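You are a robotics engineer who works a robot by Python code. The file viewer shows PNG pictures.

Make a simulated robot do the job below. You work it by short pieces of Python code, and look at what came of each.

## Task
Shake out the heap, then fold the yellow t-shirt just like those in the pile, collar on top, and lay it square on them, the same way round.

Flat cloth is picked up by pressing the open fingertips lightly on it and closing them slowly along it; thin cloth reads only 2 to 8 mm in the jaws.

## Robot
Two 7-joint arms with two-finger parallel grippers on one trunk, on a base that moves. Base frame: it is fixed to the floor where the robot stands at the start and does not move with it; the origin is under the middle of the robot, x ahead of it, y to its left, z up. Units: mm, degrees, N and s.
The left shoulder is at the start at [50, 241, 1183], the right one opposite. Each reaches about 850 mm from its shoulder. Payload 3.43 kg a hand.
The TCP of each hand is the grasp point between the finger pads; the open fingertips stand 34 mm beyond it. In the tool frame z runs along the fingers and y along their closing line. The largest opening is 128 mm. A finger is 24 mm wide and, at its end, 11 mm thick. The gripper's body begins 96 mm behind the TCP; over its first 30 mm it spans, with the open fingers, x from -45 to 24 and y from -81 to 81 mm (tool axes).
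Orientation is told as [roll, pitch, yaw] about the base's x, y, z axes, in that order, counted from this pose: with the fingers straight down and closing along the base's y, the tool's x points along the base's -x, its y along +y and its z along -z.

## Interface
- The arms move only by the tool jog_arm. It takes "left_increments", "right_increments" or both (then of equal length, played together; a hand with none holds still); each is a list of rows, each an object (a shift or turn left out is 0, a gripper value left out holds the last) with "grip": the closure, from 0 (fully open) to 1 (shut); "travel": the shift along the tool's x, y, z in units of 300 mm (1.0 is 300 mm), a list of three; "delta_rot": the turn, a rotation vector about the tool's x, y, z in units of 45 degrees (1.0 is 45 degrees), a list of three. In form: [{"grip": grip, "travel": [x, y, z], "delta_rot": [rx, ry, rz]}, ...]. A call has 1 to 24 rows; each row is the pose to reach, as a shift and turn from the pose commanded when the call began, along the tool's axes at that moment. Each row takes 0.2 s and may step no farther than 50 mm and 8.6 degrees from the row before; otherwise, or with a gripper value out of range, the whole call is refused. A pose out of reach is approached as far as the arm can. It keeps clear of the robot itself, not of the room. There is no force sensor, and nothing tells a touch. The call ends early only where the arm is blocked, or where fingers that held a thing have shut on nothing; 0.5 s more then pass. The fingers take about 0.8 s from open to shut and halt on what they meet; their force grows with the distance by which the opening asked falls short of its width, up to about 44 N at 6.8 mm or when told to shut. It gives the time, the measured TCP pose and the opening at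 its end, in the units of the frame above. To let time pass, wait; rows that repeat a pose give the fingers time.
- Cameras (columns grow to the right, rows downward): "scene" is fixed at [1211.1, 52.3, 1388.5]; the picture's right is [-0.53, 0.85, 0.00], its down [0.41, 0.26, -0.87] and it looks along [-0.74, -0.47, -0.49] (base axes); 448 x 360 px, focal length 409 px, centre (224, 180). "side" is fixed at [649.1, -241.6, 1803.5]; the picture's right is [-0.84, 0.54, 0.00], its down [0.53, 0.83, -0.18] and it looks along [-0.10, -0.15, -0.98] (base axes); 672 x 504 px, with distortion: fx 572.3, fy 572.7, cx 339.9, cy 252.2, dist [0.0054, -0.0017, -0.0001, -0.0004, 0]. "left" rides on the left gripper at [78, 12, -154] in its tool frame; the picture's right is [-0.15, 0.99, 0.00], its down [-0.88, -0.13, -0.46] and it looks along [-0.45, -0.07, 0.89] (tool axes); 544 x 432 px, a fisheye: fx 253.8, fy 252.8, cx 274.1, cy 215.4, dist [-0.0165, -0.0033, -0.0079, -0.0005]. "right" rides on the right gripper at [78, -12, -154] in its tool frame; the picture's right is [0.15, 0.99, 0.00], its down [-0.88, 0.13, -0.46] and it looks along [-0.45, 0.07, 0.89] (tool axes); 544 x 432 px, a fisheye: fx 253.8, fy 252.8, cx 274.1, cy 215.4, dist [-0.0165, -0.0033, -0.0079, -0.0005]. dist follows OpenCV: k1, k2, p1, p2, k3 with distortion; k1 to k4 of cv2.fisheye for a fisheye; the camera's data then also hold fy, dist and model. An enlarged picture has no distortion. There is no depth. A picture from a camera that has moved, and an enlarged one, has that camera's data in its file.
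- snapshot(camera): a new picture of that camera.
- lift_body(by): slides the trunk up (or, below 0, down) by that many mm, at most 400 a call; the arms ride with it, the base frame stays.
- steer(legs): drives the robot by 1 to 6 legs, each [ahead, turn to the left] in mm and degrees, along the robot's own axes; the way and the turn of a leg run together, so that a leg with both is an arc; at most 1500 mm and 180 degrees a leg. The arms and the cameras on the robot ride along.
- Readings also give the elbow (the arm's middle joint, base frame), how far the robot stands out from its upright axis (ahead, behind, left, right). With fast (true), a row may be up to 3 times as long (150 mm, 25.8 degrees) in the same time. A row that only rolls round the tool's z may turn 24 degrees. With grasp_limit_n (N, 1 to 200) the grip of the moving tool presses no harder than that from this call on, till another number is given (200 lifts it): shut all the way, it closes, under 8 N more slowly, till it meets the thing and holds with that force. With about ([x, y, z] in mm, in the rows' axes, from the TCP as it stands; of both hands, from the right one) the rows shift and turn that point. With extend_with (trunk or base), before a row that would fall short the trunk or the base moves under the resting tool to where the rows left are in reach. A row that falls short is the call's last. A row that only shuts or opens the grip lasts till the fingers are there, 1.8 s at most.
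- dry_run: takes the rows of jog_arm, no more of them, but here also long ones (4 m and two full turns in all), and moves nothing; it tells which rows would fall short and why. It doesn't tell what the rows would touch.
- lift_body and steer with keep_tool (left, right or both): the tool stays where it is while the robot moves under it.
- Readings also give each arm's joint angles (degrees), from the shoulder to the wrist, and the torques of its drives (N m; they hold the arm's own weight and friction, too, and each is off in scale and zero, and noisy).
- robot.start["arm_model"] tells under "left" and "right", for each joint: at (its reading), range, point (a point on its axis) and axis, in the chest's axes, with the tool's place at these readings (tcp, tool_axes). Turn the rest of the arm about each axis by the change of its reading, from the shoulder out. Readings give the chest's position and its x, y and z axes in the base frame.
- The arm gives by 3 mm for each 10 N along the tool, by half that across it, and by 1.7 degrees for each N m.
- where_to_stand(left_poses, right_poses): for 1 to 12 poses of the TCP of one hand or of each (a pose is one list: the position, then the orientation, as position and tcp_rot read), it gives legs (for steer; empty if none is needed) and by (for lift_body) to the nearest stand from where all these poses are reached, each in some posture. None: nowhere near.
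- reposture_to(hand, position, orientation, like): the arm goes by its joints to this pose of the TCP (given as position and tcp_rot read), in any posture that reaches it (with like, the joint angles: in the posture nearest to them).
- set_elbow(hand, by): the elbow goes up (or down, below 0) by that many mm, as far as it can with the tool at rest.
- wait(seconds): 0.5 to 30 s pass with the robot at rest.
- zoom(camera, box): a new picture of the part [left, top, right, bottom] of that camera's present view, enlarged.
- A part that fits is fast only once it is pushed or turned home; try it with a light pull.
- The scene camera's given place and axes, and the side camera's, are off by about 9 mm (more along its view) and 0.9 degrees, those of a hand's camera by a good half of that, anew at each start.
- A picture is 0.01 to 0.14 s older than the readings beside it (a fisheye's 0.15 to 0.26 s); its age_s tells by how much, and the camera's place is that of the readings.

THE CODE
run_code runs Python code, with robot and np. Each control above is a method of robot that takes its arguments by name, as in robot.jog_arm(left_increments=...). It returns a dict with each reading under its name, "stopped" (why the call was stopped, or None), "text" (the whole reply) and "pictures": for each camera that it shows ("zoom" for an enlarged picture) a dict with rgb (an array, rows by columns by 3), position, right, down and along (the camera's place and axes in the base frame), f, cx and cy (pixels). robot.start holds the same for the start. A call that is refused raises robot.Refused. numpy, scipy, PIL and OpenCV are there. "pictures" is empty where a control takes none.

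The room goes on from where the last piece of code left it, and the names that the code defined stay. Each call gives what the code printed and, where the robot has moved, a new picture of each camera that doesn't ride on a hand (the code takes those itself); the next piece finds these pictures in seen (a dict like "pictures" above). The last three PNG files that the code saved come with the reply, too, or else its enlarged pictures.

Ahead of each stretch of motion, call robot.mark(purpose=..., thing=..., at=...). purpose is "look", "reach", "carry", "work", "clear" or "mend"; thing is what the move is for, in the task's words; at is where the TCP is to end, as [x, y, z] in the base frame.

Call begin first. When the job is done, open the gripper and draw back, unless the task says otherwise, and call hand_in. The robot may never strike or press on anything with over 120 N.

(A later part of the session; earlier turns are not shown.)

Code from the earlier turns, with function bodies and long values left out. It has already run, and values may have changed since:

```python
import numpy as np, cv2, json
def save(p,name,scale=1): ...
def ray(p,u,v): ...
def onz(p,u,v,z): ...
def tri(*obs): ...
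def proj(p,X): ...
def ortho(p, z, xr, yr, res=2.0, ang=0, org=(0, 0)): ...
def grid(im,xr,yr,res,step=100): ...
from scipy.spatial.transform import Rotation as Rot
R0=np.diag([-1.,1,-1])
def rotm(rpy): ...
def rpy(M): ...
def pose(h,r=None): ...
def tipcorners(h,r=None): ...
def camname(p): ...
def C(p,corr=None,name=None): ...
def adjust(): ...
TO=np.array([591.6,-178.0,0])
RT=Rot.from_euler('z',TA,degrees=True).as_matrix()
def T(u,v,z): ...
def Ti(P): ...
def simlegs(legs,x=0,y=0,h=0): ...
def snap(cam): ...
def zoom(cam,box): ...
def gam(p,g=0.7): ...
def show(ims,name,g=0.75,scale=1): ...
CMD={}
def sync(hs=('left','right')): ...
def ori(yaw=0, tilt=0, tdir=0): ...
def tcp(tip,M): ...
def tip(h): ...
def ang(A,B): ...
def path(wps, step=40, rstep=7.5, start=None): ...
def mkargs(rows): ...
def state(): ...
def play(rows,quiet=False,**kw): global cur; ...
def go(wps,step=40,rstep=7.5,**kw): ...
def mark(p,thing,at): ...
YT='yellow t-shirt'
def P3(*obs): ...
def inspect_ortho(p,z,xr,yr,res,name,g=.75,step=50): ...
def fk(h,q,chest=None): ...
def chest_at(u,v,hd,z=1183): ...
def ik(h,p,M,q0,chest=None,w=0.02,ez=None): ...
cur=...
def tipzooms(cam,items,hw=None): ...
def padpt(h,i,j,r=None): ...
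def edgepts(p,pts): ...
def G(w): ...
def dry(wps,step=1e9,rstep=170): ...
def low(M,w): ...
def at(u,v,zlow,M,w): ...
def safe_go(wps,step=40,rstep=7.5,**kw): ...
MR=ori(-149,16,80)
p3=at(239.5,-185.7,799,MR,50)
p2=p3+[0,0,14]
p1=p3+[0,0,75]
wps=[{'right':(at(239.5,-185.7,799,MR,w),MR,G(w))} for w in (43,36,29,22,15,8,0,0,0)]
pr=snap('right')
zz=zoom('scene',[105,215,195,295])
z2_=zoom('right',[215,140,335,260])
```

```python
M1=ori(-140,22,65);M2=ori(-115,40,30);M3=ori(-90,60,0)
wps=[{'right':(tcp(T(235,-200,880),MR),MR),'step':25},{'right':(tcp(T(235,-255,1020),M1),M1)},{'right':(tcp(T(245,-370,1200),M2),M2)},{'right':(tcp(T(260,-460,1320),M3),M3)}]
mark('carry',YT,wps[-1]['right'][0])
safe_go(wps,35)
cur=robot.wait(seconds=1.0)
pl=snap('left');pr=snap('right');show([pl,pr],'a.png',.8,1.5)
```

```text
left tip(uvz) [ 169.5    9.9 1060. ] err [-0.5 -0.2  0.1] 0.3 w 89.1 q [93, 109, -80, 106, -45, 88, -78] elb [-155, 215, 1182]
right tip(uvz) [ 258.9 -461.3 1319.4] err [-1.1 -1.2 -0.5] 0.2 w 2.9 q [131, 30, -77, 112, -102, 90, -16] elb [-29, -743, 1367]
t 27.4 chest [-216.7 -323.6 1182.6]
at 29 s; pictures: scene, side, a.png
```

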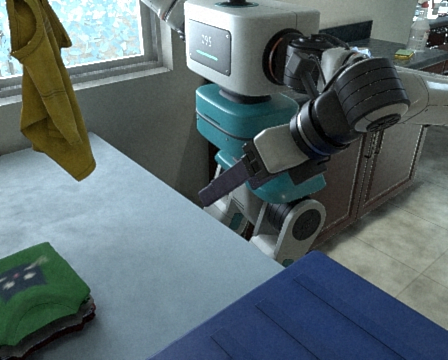

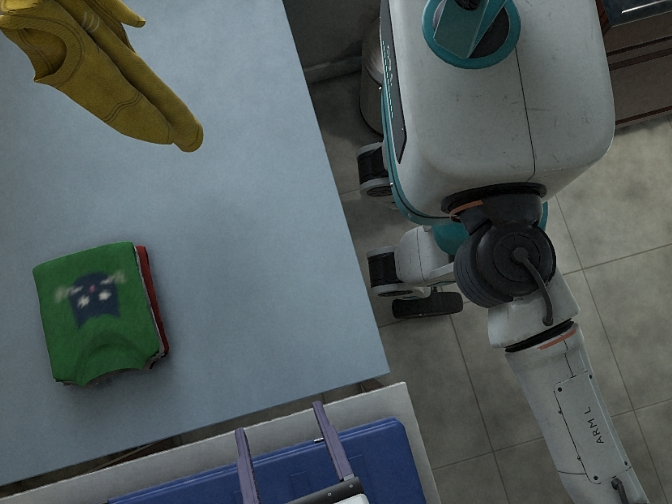

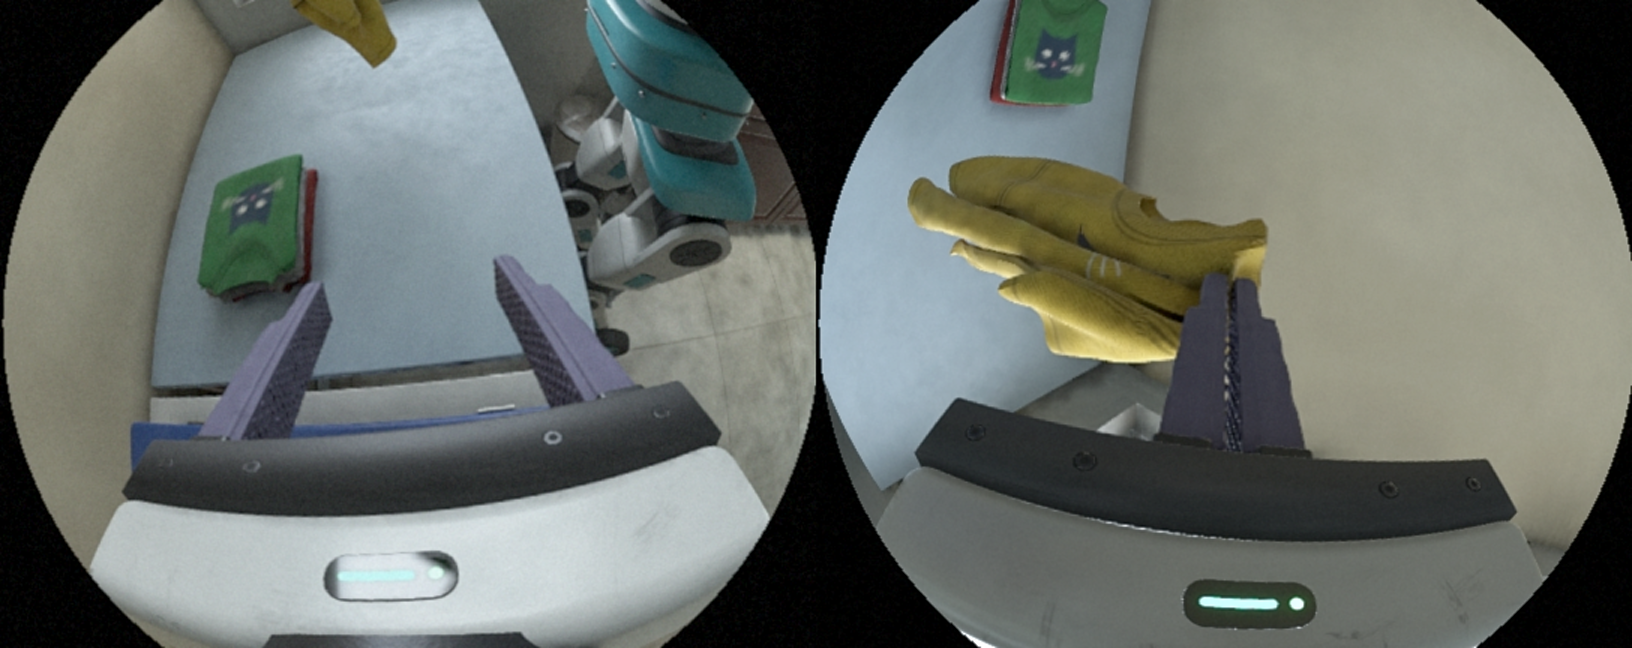

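```python
ya=zoom('side',[0,0,215,160]);yb=zoom('scene',[0,0,130,104]);yc=zoom('right',[50,85,310,255]);yd=zoom('scene',[0,0,230,190])
show([ya],'a.png',.7,1.7);show([yb,yd],'b.png',.6,2);show([yc],'c.png',.9,2)
```

```text
at 30 s; pictures: a.png, b.png, c.png
```

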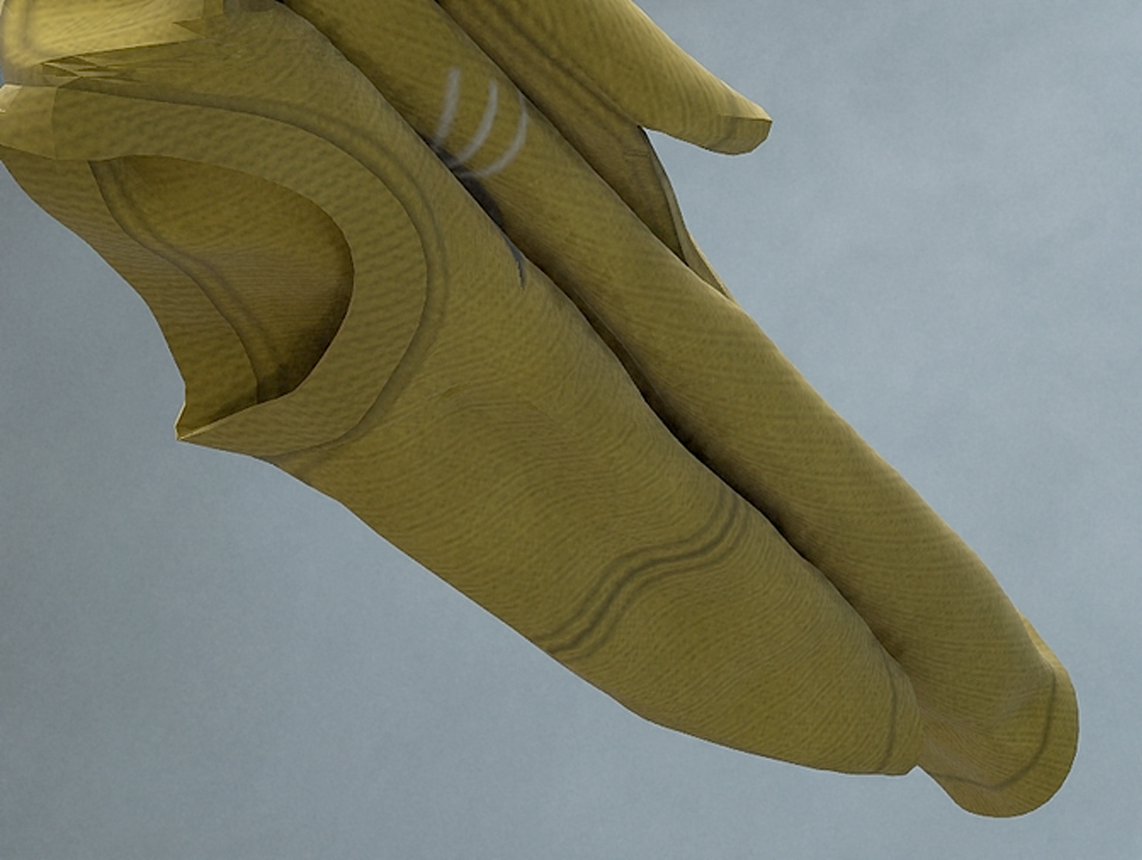

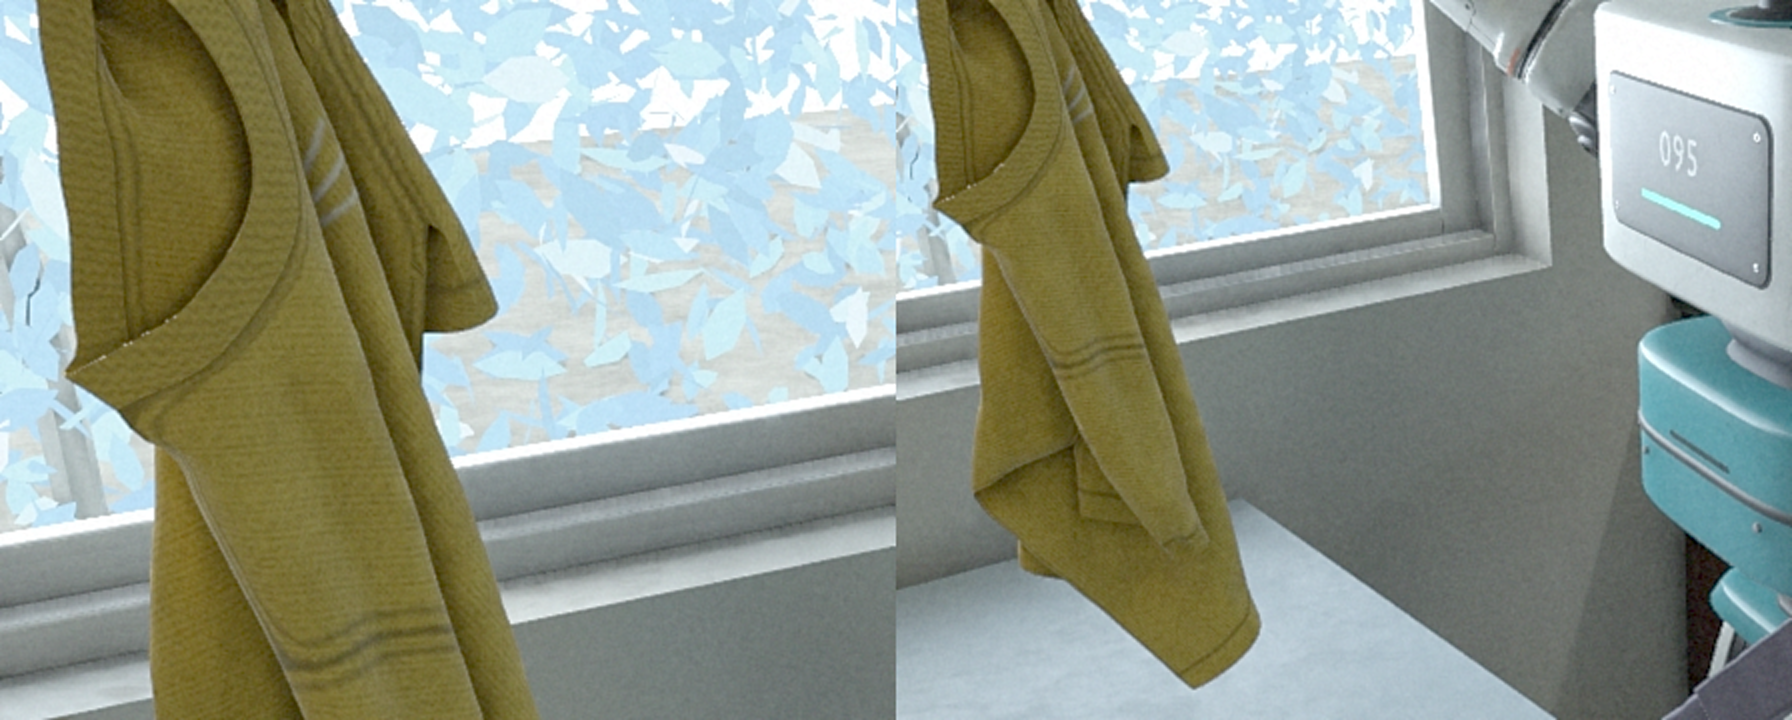

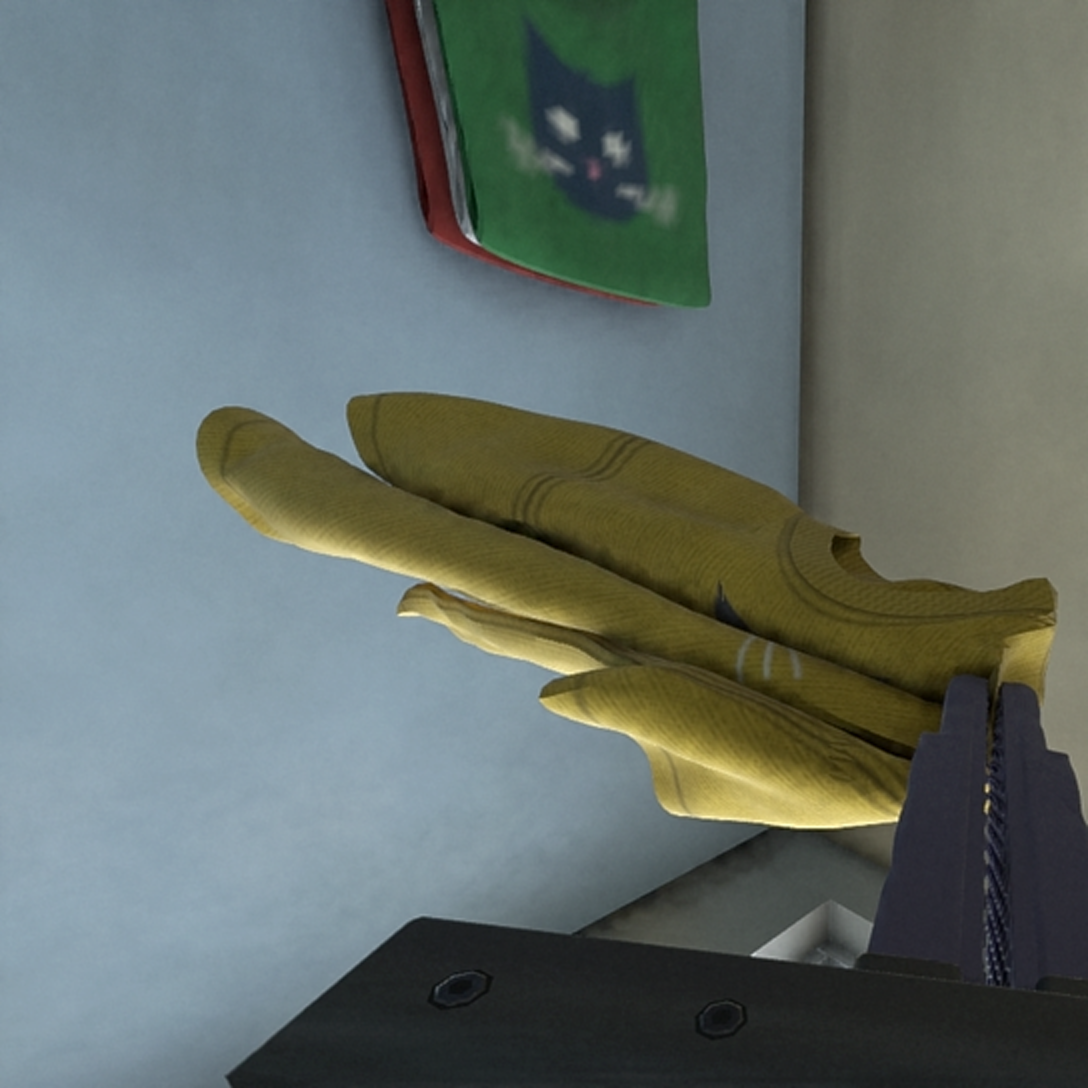

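```python
print('neckB',*P3((ya,178/1.7,437/1.7),(yb,34,186),(yc,429,268.5)))
print('rib end',*P3((ya,272/1.7,462/1.7),(yb,68,213)))
print('armhole top',*P3((ya,545/1.7,648/1.7),(yb,145,332),(yc,314,218.5)))
print('armhole mid',*P3((ya,620/1.7,582/1.7),(yb,178,319),(yc,297,235)))
print('armhole in',*P3((ya,735/1.7,505/1.7),(yb,226,315)))
print('cuff',*P3((ya,905/1.7,772/1.7),(yd,(1168-896)/2,548/2),(yc,174,200)))
print('hem low',*P3((yd,(1195-896)/2,687/2),(ya,985/1.7,812/1.7)))
print('front neck',*P3((ya,355/1.7,280/1.7),(yb,126,95)))
print('sleeveA low',*P3((ya,772/1.7,120/1.7),(yb,249,157),(yc,270,347)))
```

```text
neckB [ 324.7 -433.  1210.4] [1.4 0.8 1. ]
rib end [ 312.3 -429.9 1195.7] [1.2 1.2]
armhole top [ 286.  -411.5 1123.9] [1.4 5.9 6.8]
armhole mid [ 265.2 -422.9 1125.6] [1.4 3.3 3.6]
armhole in [ 236.  -436.1 1121. ] [0.6 0.6]
cuff [ 239.  -417.4 1002.7] [ 4.9 12.5  8.1]
hem low [ 239.2 -442.9  901.2] [4.4 4.4]
front neck [ 268.  -429.  1251.8] [0.2 0.2]
sleeveA low [ 190.2 -475.9 1201.6] [0.9 0.9 0.5]
at 30 s; pictures: none, as the robot has not moved
```

```python
def rz(a): return Rot.from_euler('z',a,degrees=True).as_matrix()
M4=rz(45)@M3
ML=ori(75,90,-105)
pL=tcp(T(275,-275,1150),ML)
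pR=tcp(T(250,-470,1320),M4)
print(ik('left',pL,ML,np.array(cur['left_joint angles'])),ik('right',pR,M4,np.array(cur['right_joint angles'])))
mark('reach',YT,pL)
safe_go([{'left':(pL,ML,G(50)),'right':(pR,M4)}],30,5)
cur=robot.wait(seconds=1.0)
pl=snap('left');pr=snap('right');show([pl,pr],'a.png',.8,1.5)
```

```text
(array([ 74.6,  60.1, -73.8,  84.3,  -8.5,  72.1, -87.9]), np.float64(0.008284282529867645), array([  82.4,  132.1, 1142.5])) (array([106.6,  48.1, -56.3, 104.4, -75.9,  71.2, -77.7]), np.float64(0.014950021112045114), array([ -42.3, -821.6, 1256. ]))
left tip(uvz) [ 275.3 -275.5 1149.6] err [ 0.3 -0.5 -0.4] 0.1 w 50.2 q [82, 61, -85, 84, -3, 72, -92] elb [84, 134, 1162]
right tip(uvz) [ 249.8 -470.7 1319.3] err [-0.2 -0.7 -0.7] 0.0 w 2.9 q [110, 50, -61, 105, -73, 68, -79] elb [-53, -825, 1266]
t 33.0 chest [-216.5 -323.7 1182.9]
at 34 s; pictures: scene, side, a.png
```

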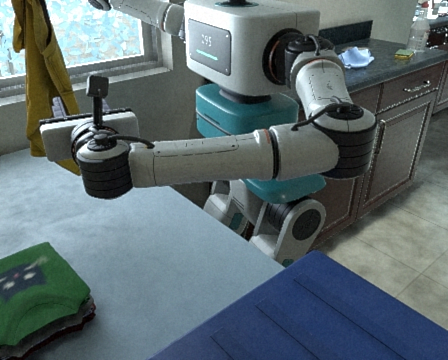

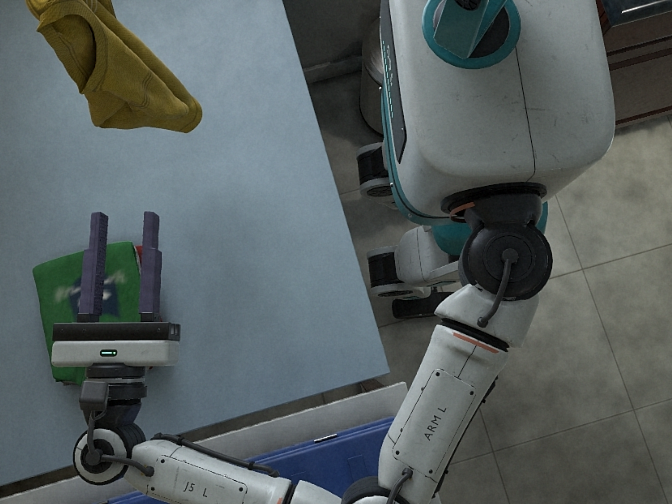

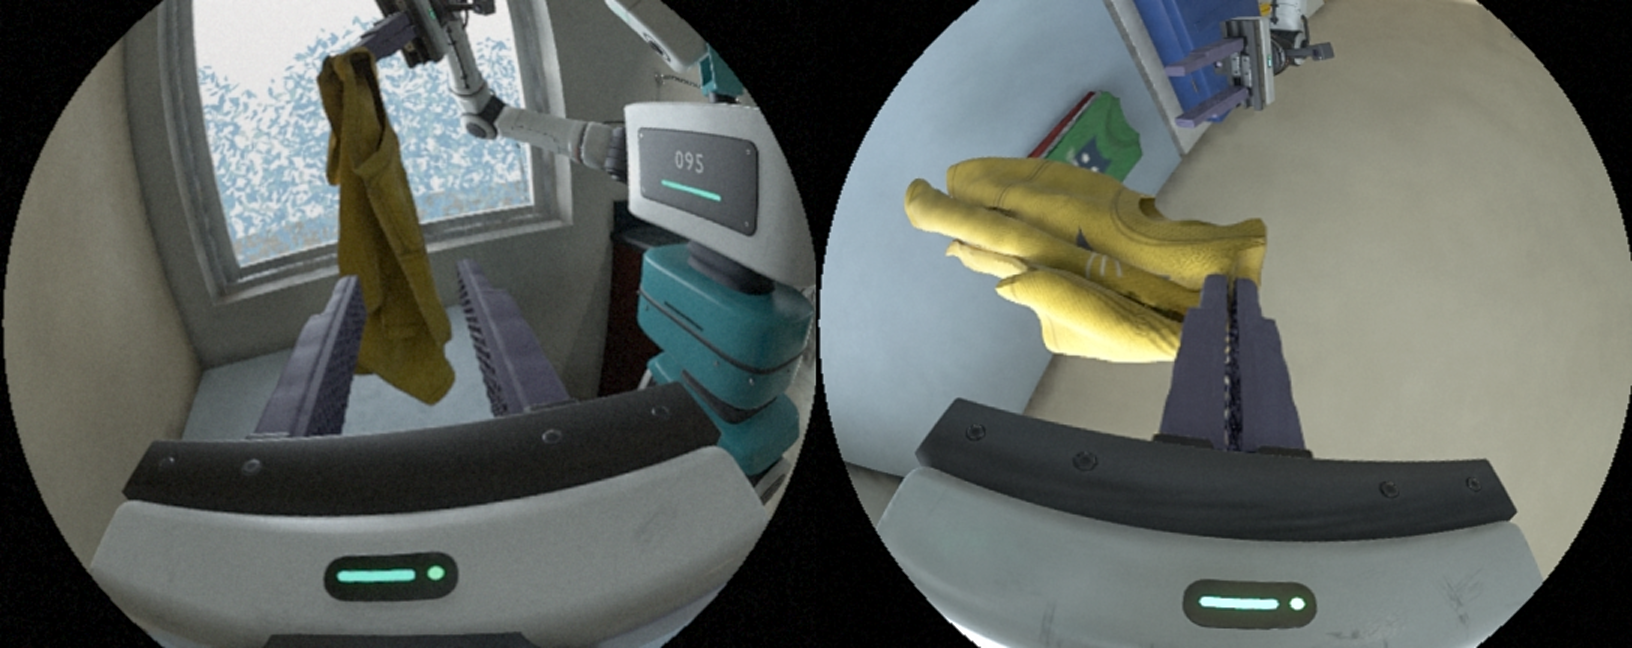

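```python
ya=zoom('side',[10,0,215,150]);ye=zoom('left',[205,75,315,215]);yc=zoom('right',[50,85,310,255])
def draw(p,pts,g=.7,scale=1):
    im=cv2.resize(gam(p,g),None,fx=scale,fy=scale,interpolation=cv2.INTER_CUBIC)
    for X in pts:
        a,b=(proj(C(p),T(*X))[0]+.5)*scale;cv2.circle(im,(int(a),int(b)),3,(255,0,0),-1)
    return im
def moved(X): return np.array([250,-470,0])+rz(45)@(np.array(X)-[260,-460,0])
pp=[moved(x) for x in ([324.7,-433,1210.4],[312.3,-429.9,1195.7],[286,-411.5,1123.9],[265.2,-422.9,1125.6],[236,-436,1121])]
print(np.array(pp))
show([draw(ya,pp,.7,1.5),draw(ye,pp,.5,1.5)],'a.png')
```

```text
[[ 276.7 -405.2 1210.4]
 [ 265.7 -411.7 1195.7]
 [ 234.1 -417.3 1123.9]
 [ 227.4 -440.1 1125.6]
 [ 216.1 -470.  1121. ]]
at 34 s; pictures: a.png
```

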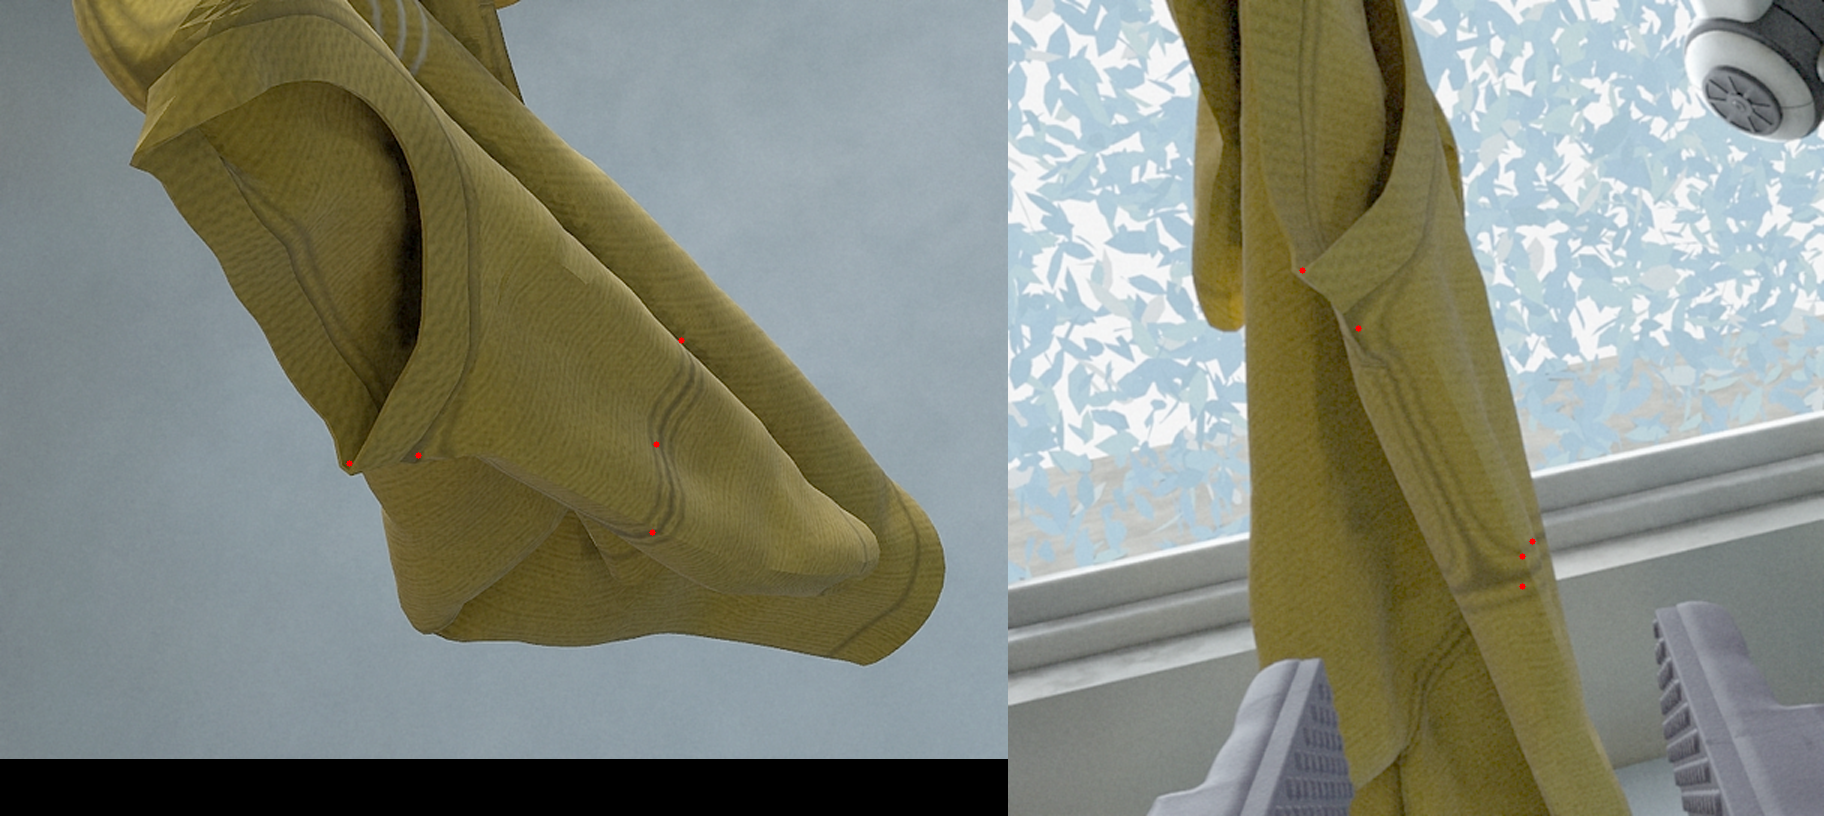

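```python
a,e=P3((ye,(1468-1008)/1.5,590/1.5),(ya,630/1.5,540/1.5));print(a,e)
b,e=P3((ye,(1368-1008)/1.5,365/1.5),(ya,478/1.5,457/1.5));print(b,e)
n,e=P3((ye,(1302-1008)/1.5,275/1.5),(ya,350/1.5,473/1.5));print(n,e)
s=(b-a)/np.linalg.norm(b-a);g=a+s*22
zf_=np.array([np.cos(np.radians(-108)),np.sin(np.radians(-108)),0]);zf_-=s*(zf_@s);zf_/=np.linalg.norm(zf_)
ML=RT@np.stack([s,np.cross(zf_,s),zf_],1)
print(s,zf_,g,np.linalg.norm(g-n))
tipL=g+zf_*22+np.cross(zf_,s)*3
pL=tcp(T(*tipL),ML)
print(ik('left',pL,ML,np.array(cur['left_joint angles'])))
mark('reach',YT,pL)
safe_go([{'left':(pL-60*ML[:,2],ML,G(46))},{'left':(pL,ML),'step':20}],30,5)
yb=zoom('side',[10,0,215,150]);ye2=zoom('left',[215,130,335,250]);show([yb,ye2],'a.png',.6,1.4)
```

```text
[ 244.4 -419.  1123.4] [4.5 4.5]
[ 260.1 -415.5 1184.9] [4.6 4.6]
[ 277.1 -403.  1209.5] [0. 0.]
[0.2 0.1 1. ] [-0.3 -1.   0.1] [ 249.8 -417.8 1144.7] 71.86862980016375
(array([ 78.2,  43.4, -85.5,  91. ,   3.8,  50. , -87.9]), np.float64(0.003847041511534672), array([ 138.7,   60.7, 1135.7]))
left tip(uvz) [ 240.4 -438.4 1148. ] err [-0.5 -0.6 -0.1] 0.1 w 47.1 q [79, 43, -86, 91, 4, 50, -88] elb [139, 61, 1138]
right tip(uvz) [ 249.5 -470.3 1319.5] err [-0.5 -0.3 -0.5] 0.0 w 2.9 q [111, 50, -63, 104, -73, 68, -79] elb [-56, -826, 1268]
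t 36.3 chest [-216.7 -323.5 1182.2]
at 36 s; pictures: scene, side, a.png
```

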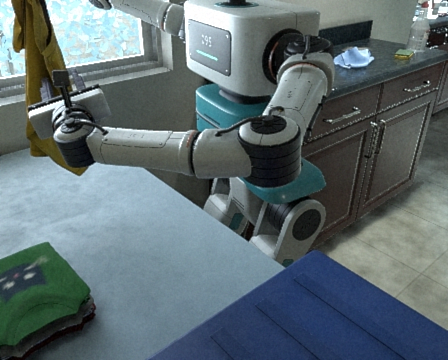

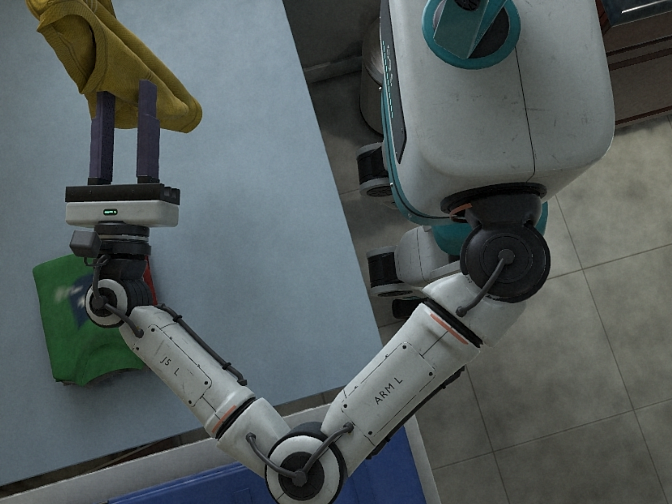

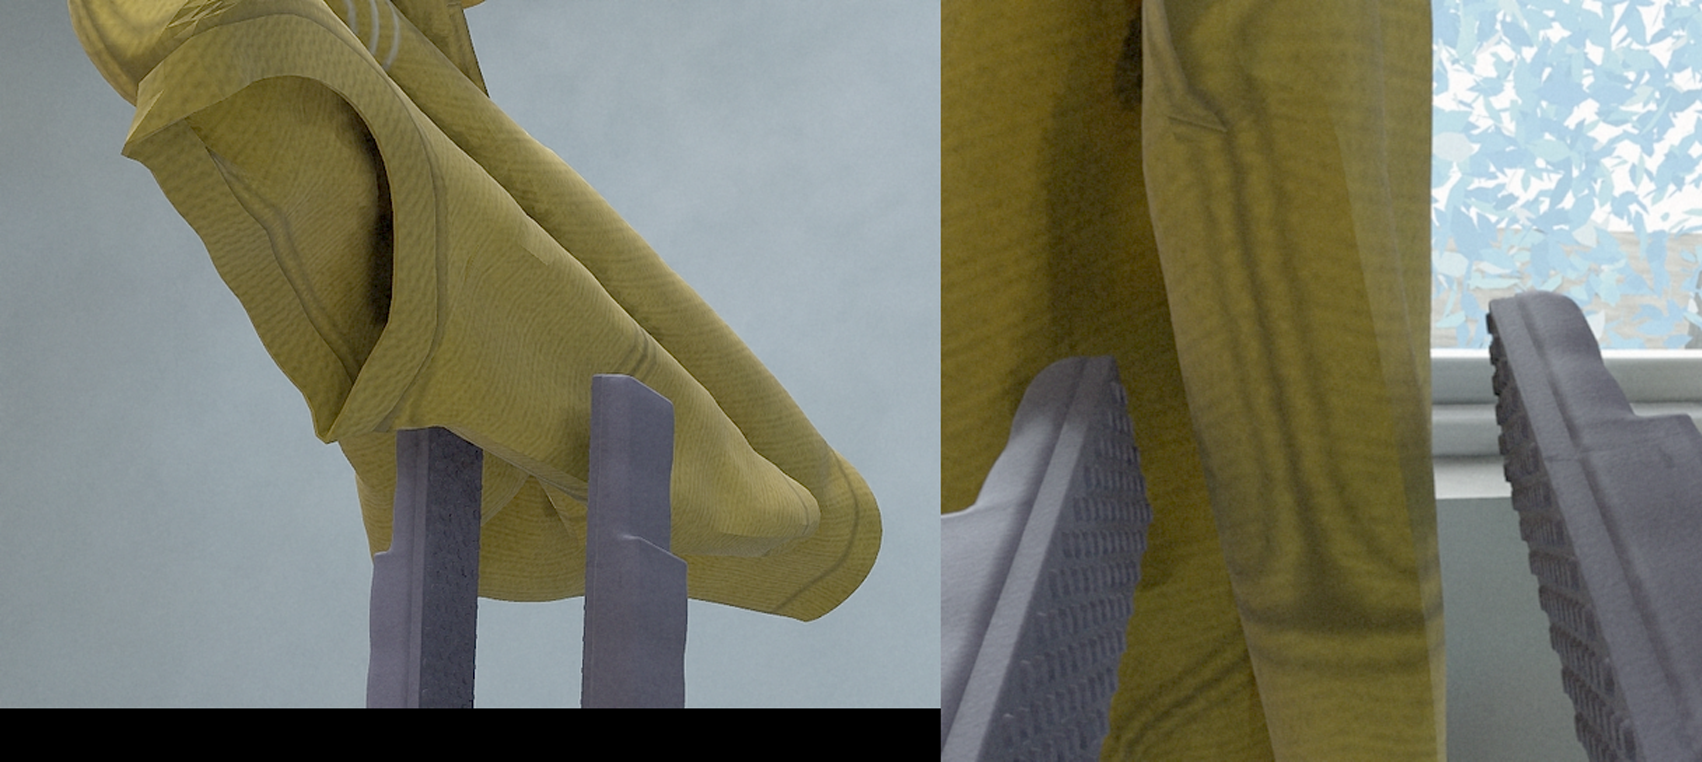

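```python
mark('reach',YT,pL)
go([{'left':(None,None,1.0)}])
def ry(a): return Rot.from_euler('y',a,degrees=True).as_matrix()
def rx(a): return Rot.from_euler('x',a,degrees=True).as_matrix()
def holdM(h,tilt,toe,yaw=0):
    s=1 if h=='right' else -1
    return RT@rz(yaw)@ry(-tilt)@rx(s*toe)@rz(-90*s)@R0
def hold(u,v,z,sep,tilt,toe=18,yaw=0,dz=0):
    d=rz(yaw)@np.array([0,sep/2,0]);w={}
    for h,s in(('left',1),('right',-1)):
        M=holdM(h,tilt,toe,yaw);w[h]=(tcp(T(u+s*d[0],v+s*d[1],z+s*dz/2),M),M)
    return w
end=hold(290,-520,1285,188,55)
def between(a,b,s):
    rv=Rot.from_matrix(a.T@b).as_rotvec();return a@Rot.from_rotvec(rv*s).as_matrix()
tl0,tr0=tip('left'),tip('right');tl1,tr1=np.array([290,-426,1285.]),np.array([290,-614,1285.])
d0,d1=tl0-tr0,tl1-tr1;c0,c1=(tl0+tr0)/2,(tl1+tr1)/2
wps=[]
for s in (.25,.5,.75,1):
    om=np.arccos(d0@d1/np.linalg.norm(d0)/np.linalg.norm(d1))
    d=(np.sin((1-s)*om)*d0/np.linalg.norm(d0)+np.sin(s*om)*d1/np.linalg.norm(d1))/np.sin(om)*(174+14*s)
    c=c0+(c1-c0)*s;w={}
    for h,sg in(('left',1),('right',-1)):
        M=between(CMD[h][1],end[h][1],s);w[h]=(tcp(T(*(c+sg*d/2)),M),M)
    wps.append(w)
for h in('left','right'):
    q=np.array(cur[h+'_joint angles'])
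    for w in wps:
        q,e,el=ik(h,*w[h],q);print(h,q,round(e,1),el)
dry(wps)
```

```text
left tip(uvz) [ 241.3 -437.8 1147.9] err [ 0.3  0.1 -0.2] 0.2 w 2.5 q [79, 44, -86, 91, 4, 50, -88] elb [138, 61, 1137]
right tip(uvz) [ 249.4 -470.5 1319.3] err [-0.6 -0.5 -0.7] 0.0 w 2.9 q [111, 50, -63, 104, -73, 68, -79] elb [-56, -826, 1268]
t 37.2 chest [-216.8 -323.6 1182.2]
left [103.7  50.5 -98.8 103.5 -14.2  34.5 -71.7] 0.0 [ 116.7   93.  1229.4]
left [ 136.6   44.8 -118.8  110.8  -38.7   26.6  -43.2] 0.0 [  73.1   79.7 1344.4]
left [ 152.3   31.9 -119.6  110.9  -69.4   37.   -10.2] 0.0 [  32.5   29.2 1418.7]
left [ 155.    16.4 -111.7  103.8  -85.2   59.7    0.4] 0.0 [  18.2  -49.1 1453.4]
right [112.6  53.7 -63.7 103.1 -74.   69.7 -75.3] 0.0 [ -73.  -836.1 1266.5]
right [113.1  56.9 -65.1 102.8 -76.5  70.9 -71.1] 0.0 [ -87.7 -844.4 1262.3]
right [113.1  59.5 -66.9 103.5 -80.1  71.2 -65.5] 0.0 [ -98.9 -850.5 1257.2]
right [112.8  60.9 -69.1 105.1 -84.9  71.3 -58.1] 0.0 [-104.7 -853.7 1253.4]
every row is in reach
at 38 s; pictures: scene, side
```

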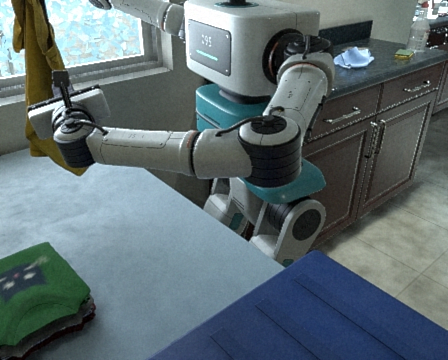

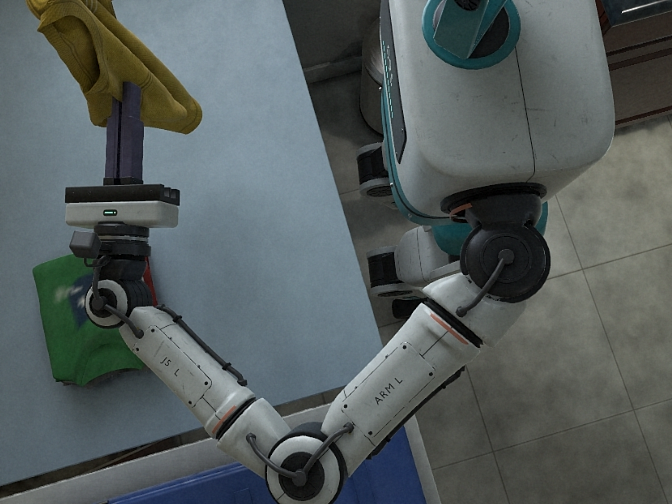

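```python
end=hold(245,-480,1275,188,50)
tl1,tr1=np.array([245,-386,1275.]),np.array([245,-574,1275.])
d0,d1=tl0-tr0,tl1-tr1;c0,c1=(tl0+tr0)/2,(tl1+tr1)/2
wps=[]
for s in (.25,.5,.75,1):
    om=np.arccos(d0@d1/np.linalg.norm(d0)/np.linalg.norm(d1))
    d=(np.sin((1-s)*om)*d0/np.linalg.norm(d0)+np.sin(s*om)*d1/np.linalg.norm(d1))/np.sin(om)*(174+14*s)
    c=c0+(c1-c0)*s;w={}
    for h,sg in(('left',1),('right',-1)):
        M=between(CMD[h][1],end[h][1],s);w[h]=(tcp(T(*(c+sg*d/2)),M),M)
    wps.append(w)
mark('work',YT,end['left'][0])
safe_go(wps,30,7)
pl=snap('left');pr=snap('right');show([pl,pr],'a.png',.8,1.5)
```

```text
left tip(uvz) [ 244.6 -386.3 1275. ] err [-0.4 -0.3  0.1] 0.3 w 2.5 q [162, 23, -113, 112, -75, 60, -1] elb [-12, -9, 1459]
right tip(uvz) [ 244.6 -574.4 1274.2] err [-0.5 -0.3 -0.9] 0.3 w 2.9 q [116, 60, -68, 112, -83, 77, -48] elb [-103, -851, 1264]
t 41.2 chest [-216.8 -323.6 1182.5]
at 42 s; pictures: scene, side, a.png
```

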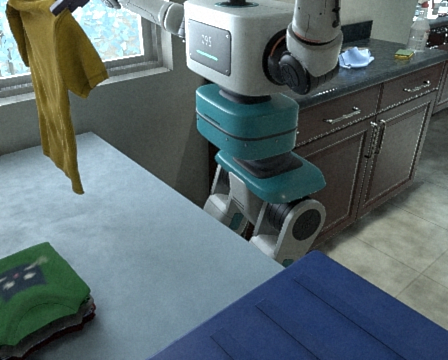

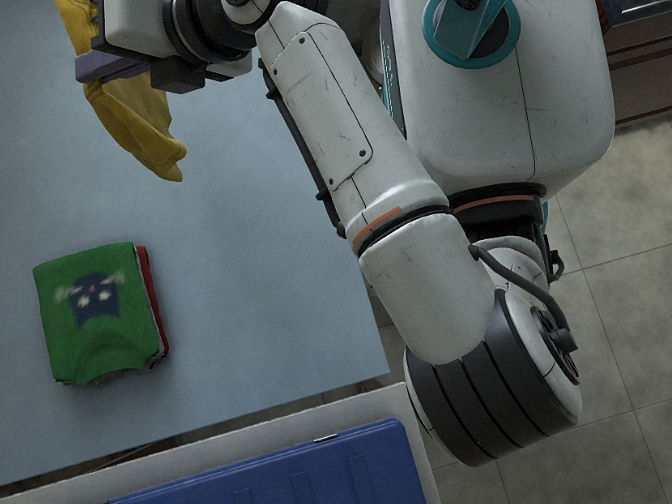

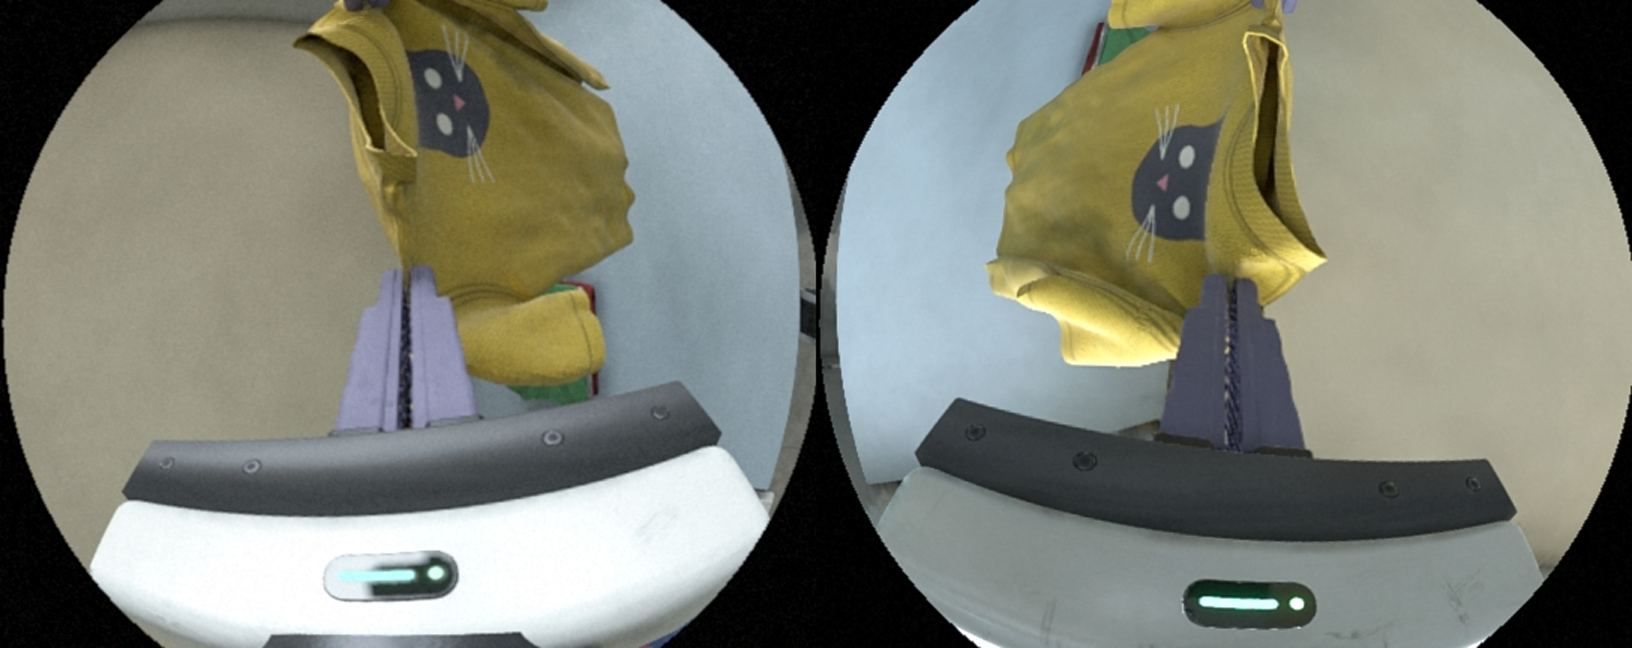

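```python
ha=zoom('left',[180,0,440,270]);hb=zoom('right',[90,0,350,260]);hc=zoom('scene',[0,0,200,200])
show([ha],'a.png',.8,2);show([hb],'b.png',.8,2);show([hc],'c.png',.6,2.2)
```

```text
at 43 s; pictures: a.png, b.png, c.png
```

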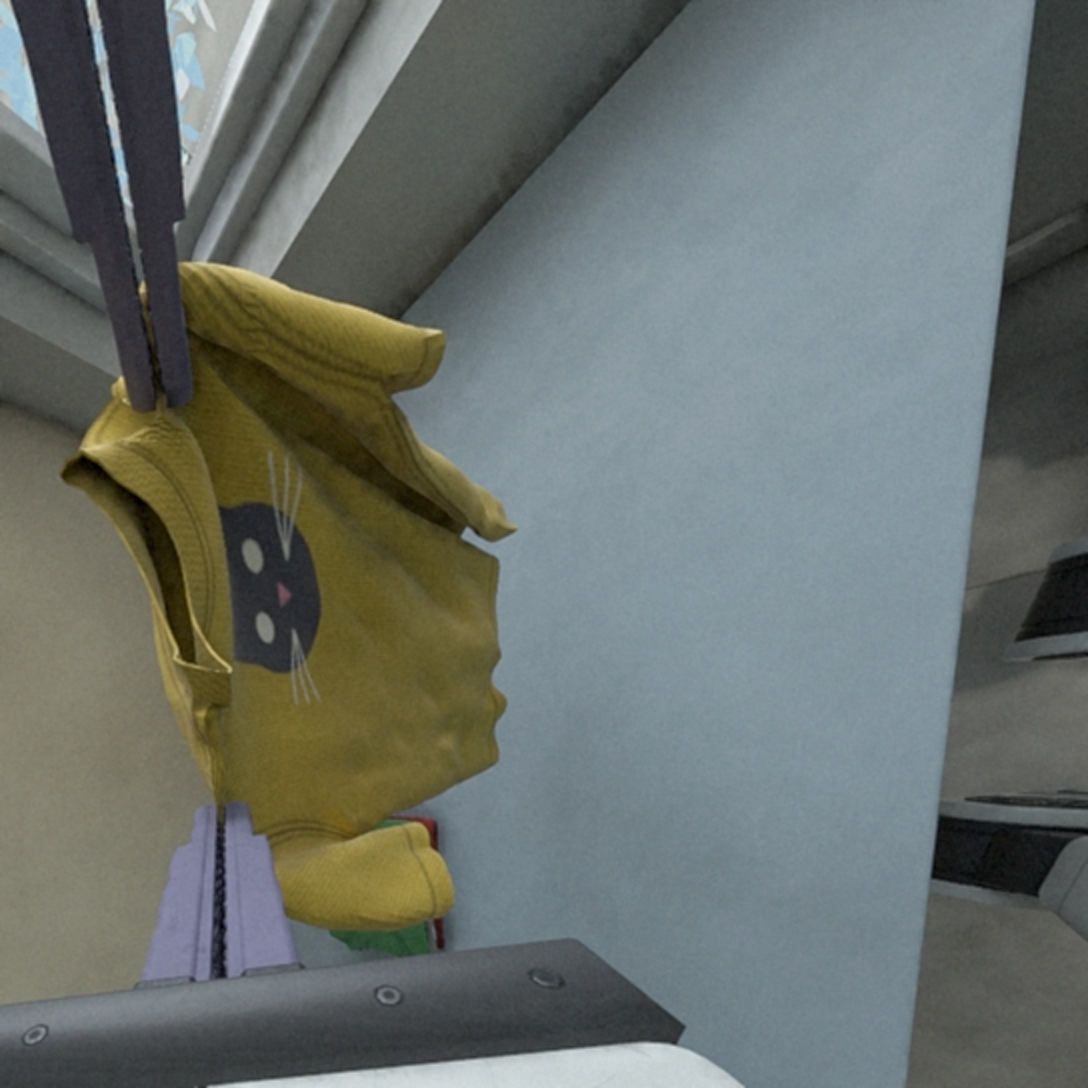

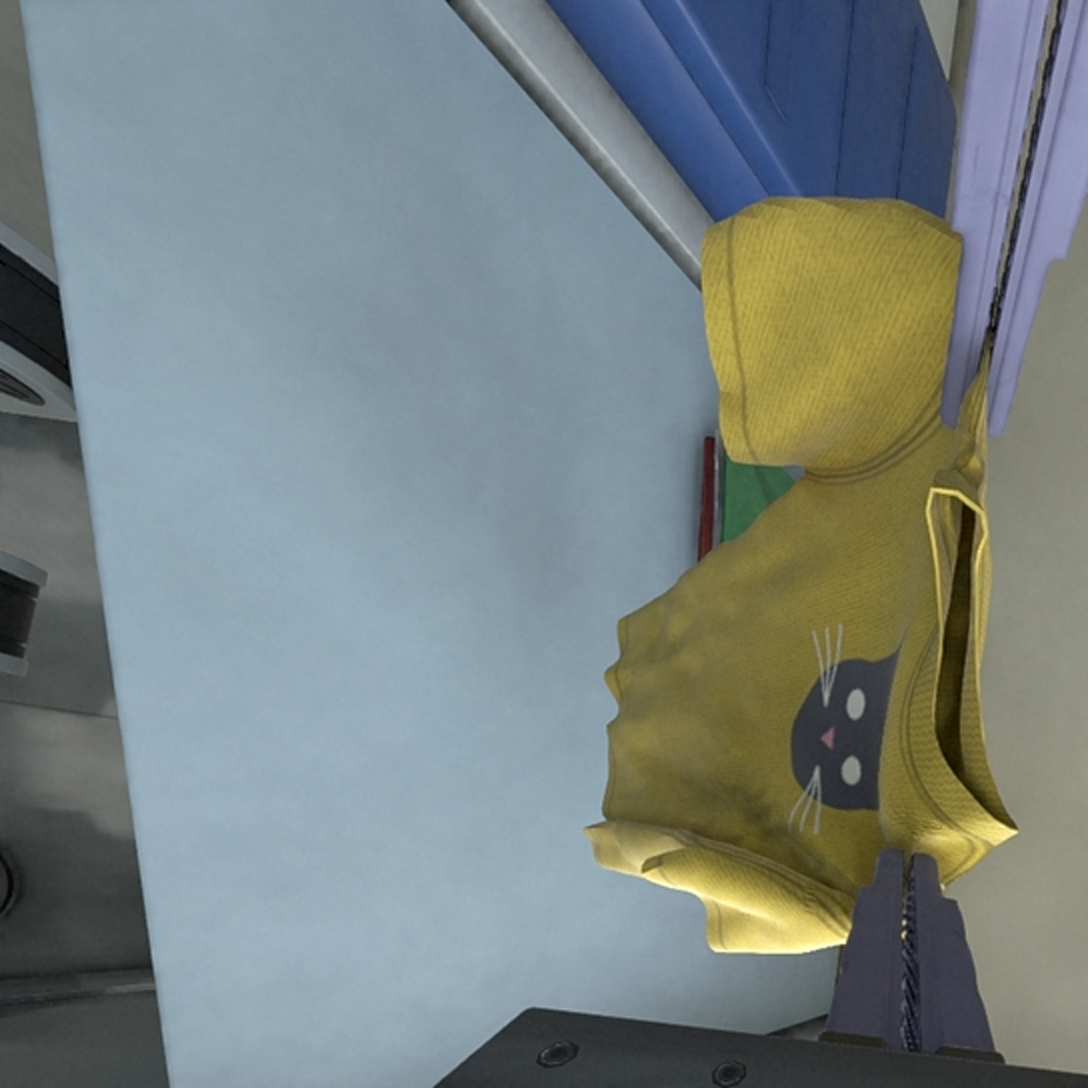

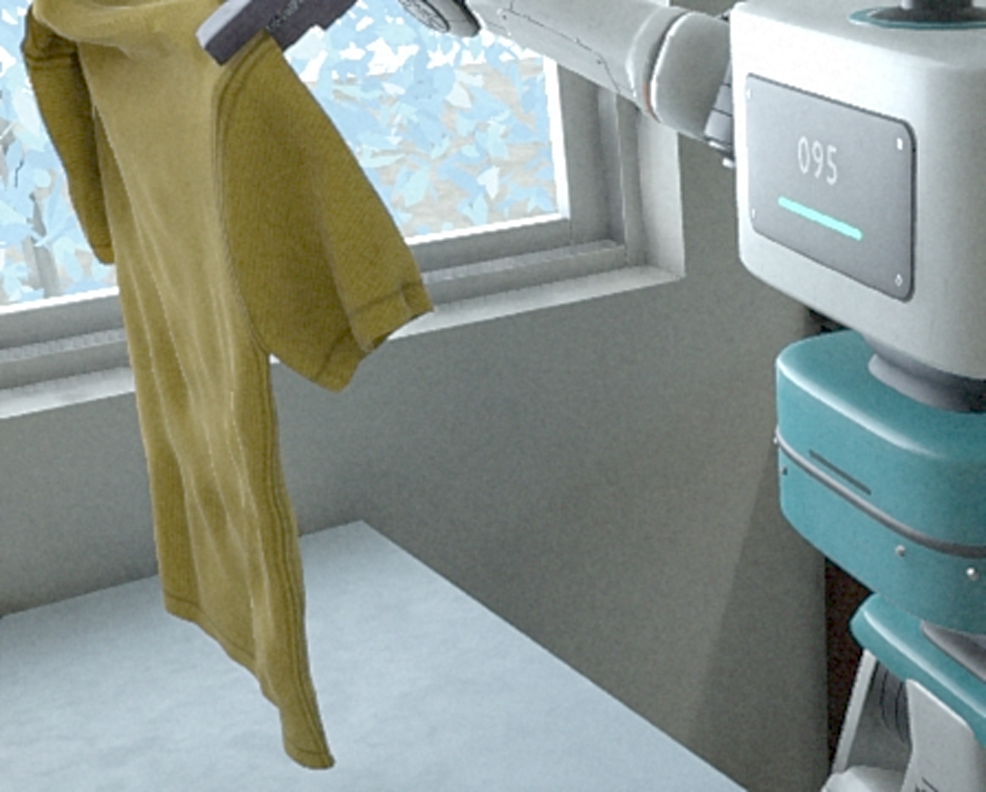

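```python
D={}
for n,o in {'hemL':[(hc,335/2.2,768/2.2),(ha,249,381.5),(hb,310,310)],'hemR':[(ha,259,264),(hb,291.5,414)],
'cuffTopL':[(hc,435/2.2,310/2.2),(hb,352.5,116)],'cuffBotL':[(hc,343/2.2,390/2.2),(hb,364,230),(ha,210,411.5)],
'pitL':[(hc,270/2.2,355/2.2),(hb,404,235),(ha,182.5,416.5)],'neckB':[(hb,466,245),(ha,115,336)],'neckA':[(ha,31,236),(hb,509,416)],
'nose':[(ha,142,297),(hb,414,369)],'cuffBotR':[(ha,221,166),(hb,321,433)],'hemfold':[(ha,249,280),(hb,302,408)]}.items():
    D[n],e=P3(*o);print(n,D[n],e)
for a,b in (('hemL','pitL'),('pitL','cuffBotL'),('cuffBotL','cuffTopL'),('neckA','neckB'),('hemL','hemfold'),('hemfold','hemR')): print(a,b,np.linalg.norm(D[a]-D[b]))
print(cur['trunk travel left (down, up)'])
```

```text
hemL [ 252.7 -395.9  894.5] [0.9 1.8 1.4]
hemR [ 219.  -592.5  930.1] [0.6 0.6]
cuffTopL [ 185.7 -321.8 1164.3] [0.1 0.1]
cuffBotL [ 223.9 -363.4 1122.3] [2.4 0.7 1.7]
pitL [ 254.9 -359.  1148.6] [1.6 4.7 4.2]
neckB [ 204.9 -445.1 1291.3] [0.3 0.3]
neckA [ 270.9 -546.6 1314. ] [0.7 0.7]
nose [ 252.5 -508.8 1201.8] [0.5 0.5]
cuffBotR [ 177.9 -591.  1161.3] [1.2 1.2]
hemfold [ 239.1 -580.3  916.6] [0.6 0.6]
hemL pitL 256.79900993137403
pitL cuffBotL 40.9619936191116
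cuffBotL cuffTopL 70.36913169285647
neckA neckB 123.2266726151962
hemL hemfold 186.226348169168
hemfold hemR 27.131967786105548
[-354.0, 47.0]
at 43 s; pictures: none, as the robot has not moved
```

```python
kw=dict(sep=186,toe=12,dz=22)
w0=hold(310,-500,1250,tilt=30,**kw)
sh=[hold(370,-500,1290,tilt=45,**kw),hold(290,-500,1215,tilt=30,**kw),hold(370,-500,1290,tilt=45,**kw),hold(290,-500,1215,tilt=30,**kw),hold(370,-500,1290,tilt=45,**kw),w0]
for h in('left','right'):
    q=np.array(cur[h+'_joint angles'])
    for w in [w0]+sh[:2]:
        q,e,el=ik(h,*w[h],q);print(h,q,round(e,1),el)
t=dry([w0]+sh)
```

```text
left [ 142.9   12.6 -106.8   76.9  -63.2   77.9  -22.1] 0.0 [  68.8  -78.7 1423.7]
left [ 142.2   12.5 -106.7   76.2  -77.8   72.3  -22. ] 0.0 [  71.9  -79.7 1421.2]
left [ 139.3   16.  -102.3   87.1  -69.8   77.5  -13.5] 0.0 [  83.2  -63.2 1409.6]
right [118.1  41.  -77.9  81.9 -78.9  91.  -56.7] 0.0 [ -28.4 -792.4 1302.5]
right [117.6  40.4 -77.8  80.9 -87.1  78.3 -59.6] 0.0 [ -25.2 -790.4 1301.4]
right [117.5  46.9 -81.3  92.4 -78.1  86.5 -52.9] 0.0 [ -49.1 -813.7 1289.6]
every row is in reach
at 43 s; pictures: scene, side
```

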